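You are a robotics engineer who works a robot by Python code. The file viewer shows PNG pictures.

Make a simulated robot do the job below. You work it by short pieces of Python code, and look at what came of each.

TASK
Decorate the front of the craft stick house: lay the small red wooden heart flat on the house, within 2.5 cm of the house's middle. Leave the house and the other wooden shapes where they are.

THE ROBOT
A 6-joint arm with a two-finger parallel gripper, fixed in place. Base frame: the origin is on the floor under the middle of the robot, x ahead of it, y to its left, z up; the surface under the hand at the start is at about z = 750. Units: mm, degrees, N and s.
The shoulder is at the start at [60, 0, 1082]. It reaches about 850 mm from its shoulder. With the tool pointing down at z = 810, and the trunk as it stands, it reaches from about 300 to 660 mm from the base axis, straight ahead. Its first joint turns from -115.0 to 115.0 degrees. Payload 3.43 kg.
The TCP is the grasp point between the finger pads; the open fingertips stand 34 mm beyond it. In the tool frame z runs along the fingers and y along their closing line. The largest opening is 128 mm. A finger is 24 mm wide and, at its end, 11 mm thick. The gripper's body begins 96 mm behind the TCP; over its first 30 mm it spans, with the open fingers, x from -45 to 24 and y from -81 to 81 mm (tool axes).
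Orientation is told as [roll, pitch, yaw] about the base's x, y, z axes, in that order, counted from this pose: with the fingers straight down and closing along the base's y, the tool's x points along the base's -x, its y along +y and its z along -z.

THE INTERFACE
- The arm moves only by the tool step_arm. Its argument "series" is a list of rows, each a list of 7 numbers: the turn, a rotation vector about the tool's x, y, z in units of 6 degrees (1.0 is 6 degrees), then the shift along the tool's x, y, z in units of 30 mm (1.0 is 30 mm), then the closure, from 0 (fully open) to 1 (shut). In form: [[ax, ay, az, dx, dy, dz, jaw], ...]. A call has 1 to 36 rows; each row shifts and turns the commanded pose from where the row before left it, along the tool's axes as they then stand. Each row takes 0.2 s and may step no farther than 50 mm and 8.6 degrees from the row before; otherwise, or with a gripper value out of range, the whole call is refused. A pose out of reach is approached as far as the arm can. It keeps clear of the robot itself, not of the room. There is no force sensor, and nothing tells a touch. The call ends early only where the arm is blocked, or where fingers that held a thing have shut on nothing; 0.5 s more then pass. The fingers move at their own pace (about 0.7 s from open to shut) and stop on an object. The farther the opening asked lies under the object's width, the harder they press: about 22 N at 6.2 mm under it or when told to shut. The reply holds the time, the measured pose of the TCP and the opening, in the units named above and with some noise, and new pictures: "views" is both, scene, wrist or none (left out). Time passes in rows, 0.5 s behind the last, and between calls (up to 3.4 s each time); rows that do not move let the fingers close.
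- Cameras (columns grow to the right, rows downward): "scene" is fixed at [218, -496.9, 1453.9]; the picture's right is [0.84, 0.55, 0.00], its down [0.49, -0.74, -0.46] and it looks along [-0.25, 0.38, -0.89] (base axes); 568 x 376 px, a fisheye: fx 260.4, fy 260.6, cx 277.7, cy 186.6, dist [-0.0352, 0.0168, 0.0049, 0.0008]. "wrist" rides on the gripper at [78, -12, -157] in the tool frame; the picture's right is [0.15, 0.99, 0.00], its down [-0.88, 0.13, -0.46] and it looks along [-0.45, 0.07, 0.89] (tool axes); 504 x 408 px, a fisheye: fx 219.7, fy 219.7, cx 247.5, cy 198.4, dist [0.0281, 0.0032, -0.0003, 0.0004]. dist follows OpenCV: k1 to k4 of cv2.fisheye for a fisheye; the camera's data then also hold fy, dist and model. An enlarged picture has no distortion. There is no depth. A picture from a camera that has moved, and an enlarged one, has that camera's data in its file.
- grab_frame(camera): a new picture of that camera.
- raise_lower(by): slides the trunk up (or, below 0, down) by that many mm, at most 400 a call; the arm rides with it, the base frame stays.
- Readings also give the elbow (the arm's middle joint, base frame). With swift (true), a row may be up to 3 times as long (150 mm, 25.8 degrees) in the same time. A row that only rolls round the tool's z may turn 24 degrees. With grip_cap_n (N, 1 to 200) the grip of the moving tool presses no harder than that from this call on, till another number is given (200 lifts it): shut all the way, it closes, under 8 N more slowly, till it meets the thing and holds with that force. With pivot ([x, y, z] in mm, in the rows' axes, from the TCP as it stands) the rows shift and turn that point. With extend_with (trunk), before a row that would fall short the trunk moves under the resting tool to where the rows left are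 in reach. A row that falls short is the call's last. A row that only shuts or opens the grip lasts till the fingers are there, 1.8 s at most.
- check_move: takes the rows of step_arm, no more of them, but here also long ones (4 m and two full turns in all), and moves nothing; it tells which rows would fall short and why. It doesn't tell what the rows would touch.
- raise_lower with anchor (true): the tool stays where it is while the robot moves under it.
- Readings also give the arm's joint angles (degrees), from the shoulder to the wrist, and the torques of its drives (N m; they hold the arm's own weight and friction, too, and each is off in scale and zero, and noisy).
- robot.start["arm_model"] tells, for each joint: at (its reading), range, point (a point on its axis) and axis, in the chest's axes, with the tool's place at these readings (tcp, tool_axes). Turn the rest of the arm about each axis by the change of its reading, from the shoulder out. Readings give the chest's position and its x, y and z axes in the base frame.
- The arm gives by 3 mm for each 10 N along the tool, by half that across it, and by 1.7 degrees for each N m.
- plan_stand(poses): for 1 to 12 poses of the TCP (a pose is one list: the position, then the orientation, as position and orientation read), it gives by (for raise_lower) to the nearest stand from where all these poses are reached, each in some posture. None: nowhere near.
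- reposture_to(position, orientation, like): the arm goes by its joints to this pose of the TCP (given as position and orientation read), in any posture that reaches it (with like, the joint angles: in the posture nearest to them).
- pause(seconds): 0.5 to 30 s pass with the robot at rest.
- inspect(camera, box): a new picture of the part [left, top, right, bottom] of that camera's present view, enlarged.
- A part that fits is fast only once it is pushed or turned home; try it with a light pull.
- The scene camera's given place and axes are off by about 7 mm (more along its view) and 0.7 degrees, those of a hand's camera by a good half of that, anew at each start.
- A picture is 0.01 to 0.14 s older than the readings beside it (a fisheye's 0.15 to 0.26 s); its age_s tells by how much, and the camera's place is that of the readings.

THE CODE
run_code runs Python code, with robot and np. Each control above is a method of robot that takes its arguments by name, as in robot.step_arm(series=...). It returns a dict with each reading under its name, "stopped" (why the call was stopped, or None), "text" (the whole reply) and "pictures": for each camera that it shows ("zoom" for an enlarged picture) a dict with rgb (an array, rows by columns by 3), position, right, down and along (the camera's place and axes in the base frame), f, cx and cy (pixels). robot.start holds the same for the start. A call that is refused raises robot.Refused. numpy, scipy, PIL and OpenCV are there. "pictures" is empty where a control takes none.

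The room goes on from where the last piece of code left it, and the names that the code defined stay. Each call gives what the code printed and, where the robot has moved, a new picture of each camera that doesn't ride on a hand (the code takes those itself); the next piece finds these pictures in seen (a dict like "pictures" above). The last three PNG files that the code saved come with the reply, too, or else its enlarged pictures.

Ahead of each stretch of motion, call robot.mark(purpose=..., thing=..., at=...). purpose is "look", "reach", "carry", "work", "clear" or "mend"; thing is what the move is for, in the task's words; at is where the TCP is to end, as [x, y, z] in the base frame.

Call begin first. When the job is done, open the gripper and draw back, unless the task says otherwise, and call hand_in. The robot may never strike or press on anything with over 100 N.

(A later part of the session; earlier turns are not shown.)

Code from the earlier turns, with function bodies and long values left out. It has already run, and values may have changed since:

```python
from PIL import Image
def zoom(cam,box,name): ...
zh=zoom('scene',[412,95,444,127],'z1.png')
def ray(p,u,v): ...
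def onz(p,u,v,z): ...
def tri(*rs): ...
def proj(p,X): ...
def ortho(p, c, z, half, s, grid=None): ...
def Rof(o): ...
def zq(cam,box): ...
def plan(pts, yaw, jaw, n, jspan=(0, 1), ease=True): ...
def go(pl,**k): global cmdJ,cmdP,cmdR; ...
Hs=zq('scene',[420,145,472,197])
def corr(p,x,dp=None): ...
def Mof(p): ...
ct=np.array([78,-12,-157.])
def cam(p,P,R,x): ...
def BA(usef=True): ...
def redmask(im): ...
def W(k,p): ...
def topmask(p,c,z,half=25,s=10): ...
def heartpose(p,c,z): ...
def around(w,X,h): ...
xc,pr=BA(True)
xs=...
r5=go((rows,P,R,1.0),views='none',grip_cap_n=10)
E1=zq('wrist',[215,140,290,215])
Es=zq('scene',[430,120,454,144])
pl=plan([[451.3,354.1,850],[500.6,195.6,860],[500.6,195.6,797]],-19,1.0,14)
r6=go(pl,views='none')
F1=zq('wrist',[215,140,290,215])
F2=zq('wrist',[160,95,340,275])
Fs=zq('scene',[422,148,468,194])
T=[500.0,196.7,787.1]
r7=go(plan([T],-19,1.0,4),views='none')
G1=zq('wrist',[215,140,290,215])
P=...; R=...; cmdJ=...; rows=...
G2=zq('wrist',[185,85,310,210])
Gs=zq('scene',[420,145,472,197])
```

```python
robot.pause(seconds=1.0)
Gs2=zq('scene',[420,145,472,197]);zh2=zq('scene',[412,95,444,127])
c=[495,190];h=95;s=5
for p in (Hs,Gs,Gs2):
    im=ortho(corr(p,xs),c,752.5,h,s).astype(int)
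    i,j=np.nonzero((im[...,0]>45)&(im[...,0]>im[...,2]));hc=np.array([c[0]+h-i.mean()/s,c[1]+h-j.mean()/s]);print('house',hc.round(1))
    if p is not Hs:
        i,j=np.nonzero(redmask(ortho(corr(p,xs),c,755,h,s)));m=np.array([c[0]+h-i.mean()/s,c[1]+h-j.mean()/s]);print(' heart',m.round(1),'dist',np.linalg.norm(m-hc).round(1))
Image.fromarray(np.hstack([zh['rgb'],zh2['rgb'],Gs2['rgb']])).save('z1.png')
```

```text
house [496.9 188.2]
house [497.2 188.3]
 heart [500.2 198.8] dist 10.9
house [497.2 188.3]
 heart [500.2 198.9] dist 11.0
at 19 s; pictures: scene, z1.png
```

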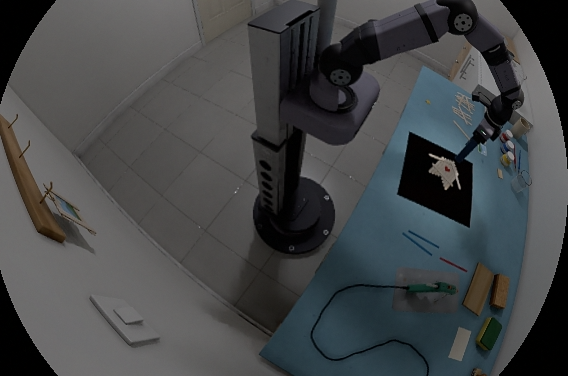

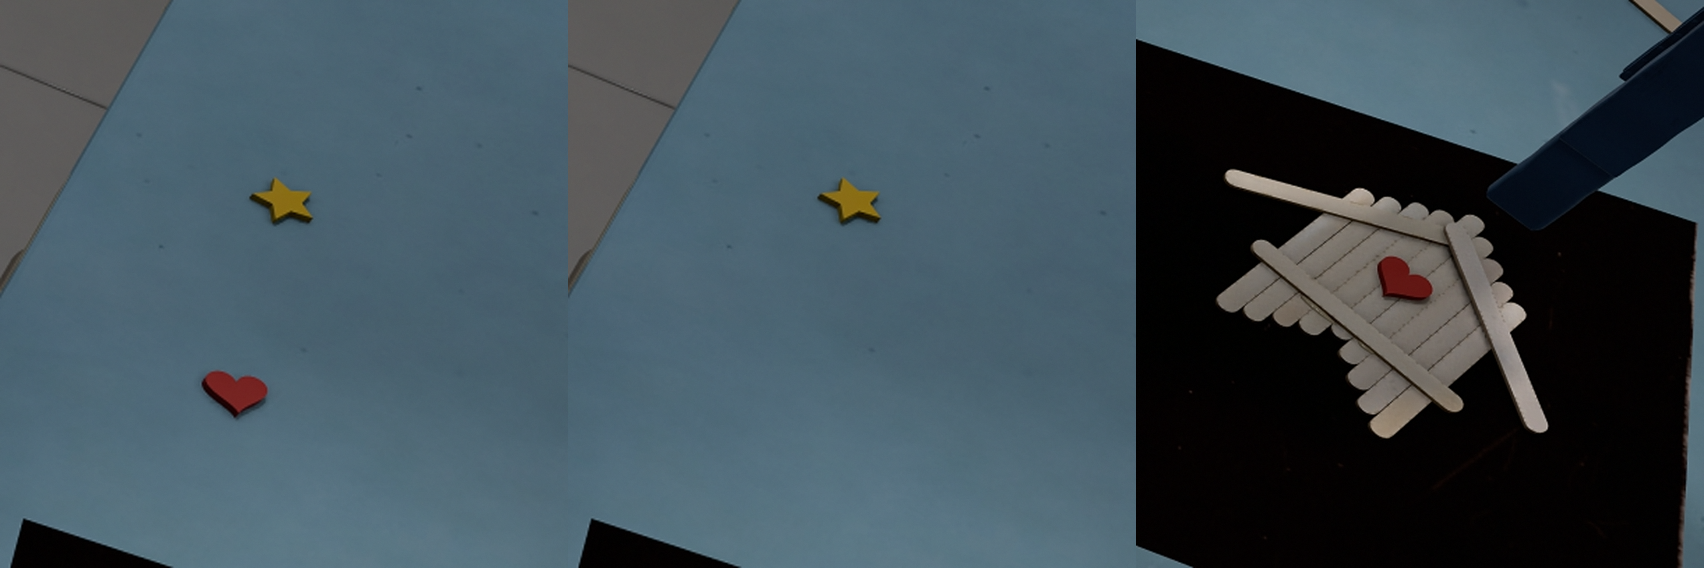

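Request:
hand_in()

```text
Handed in.
```

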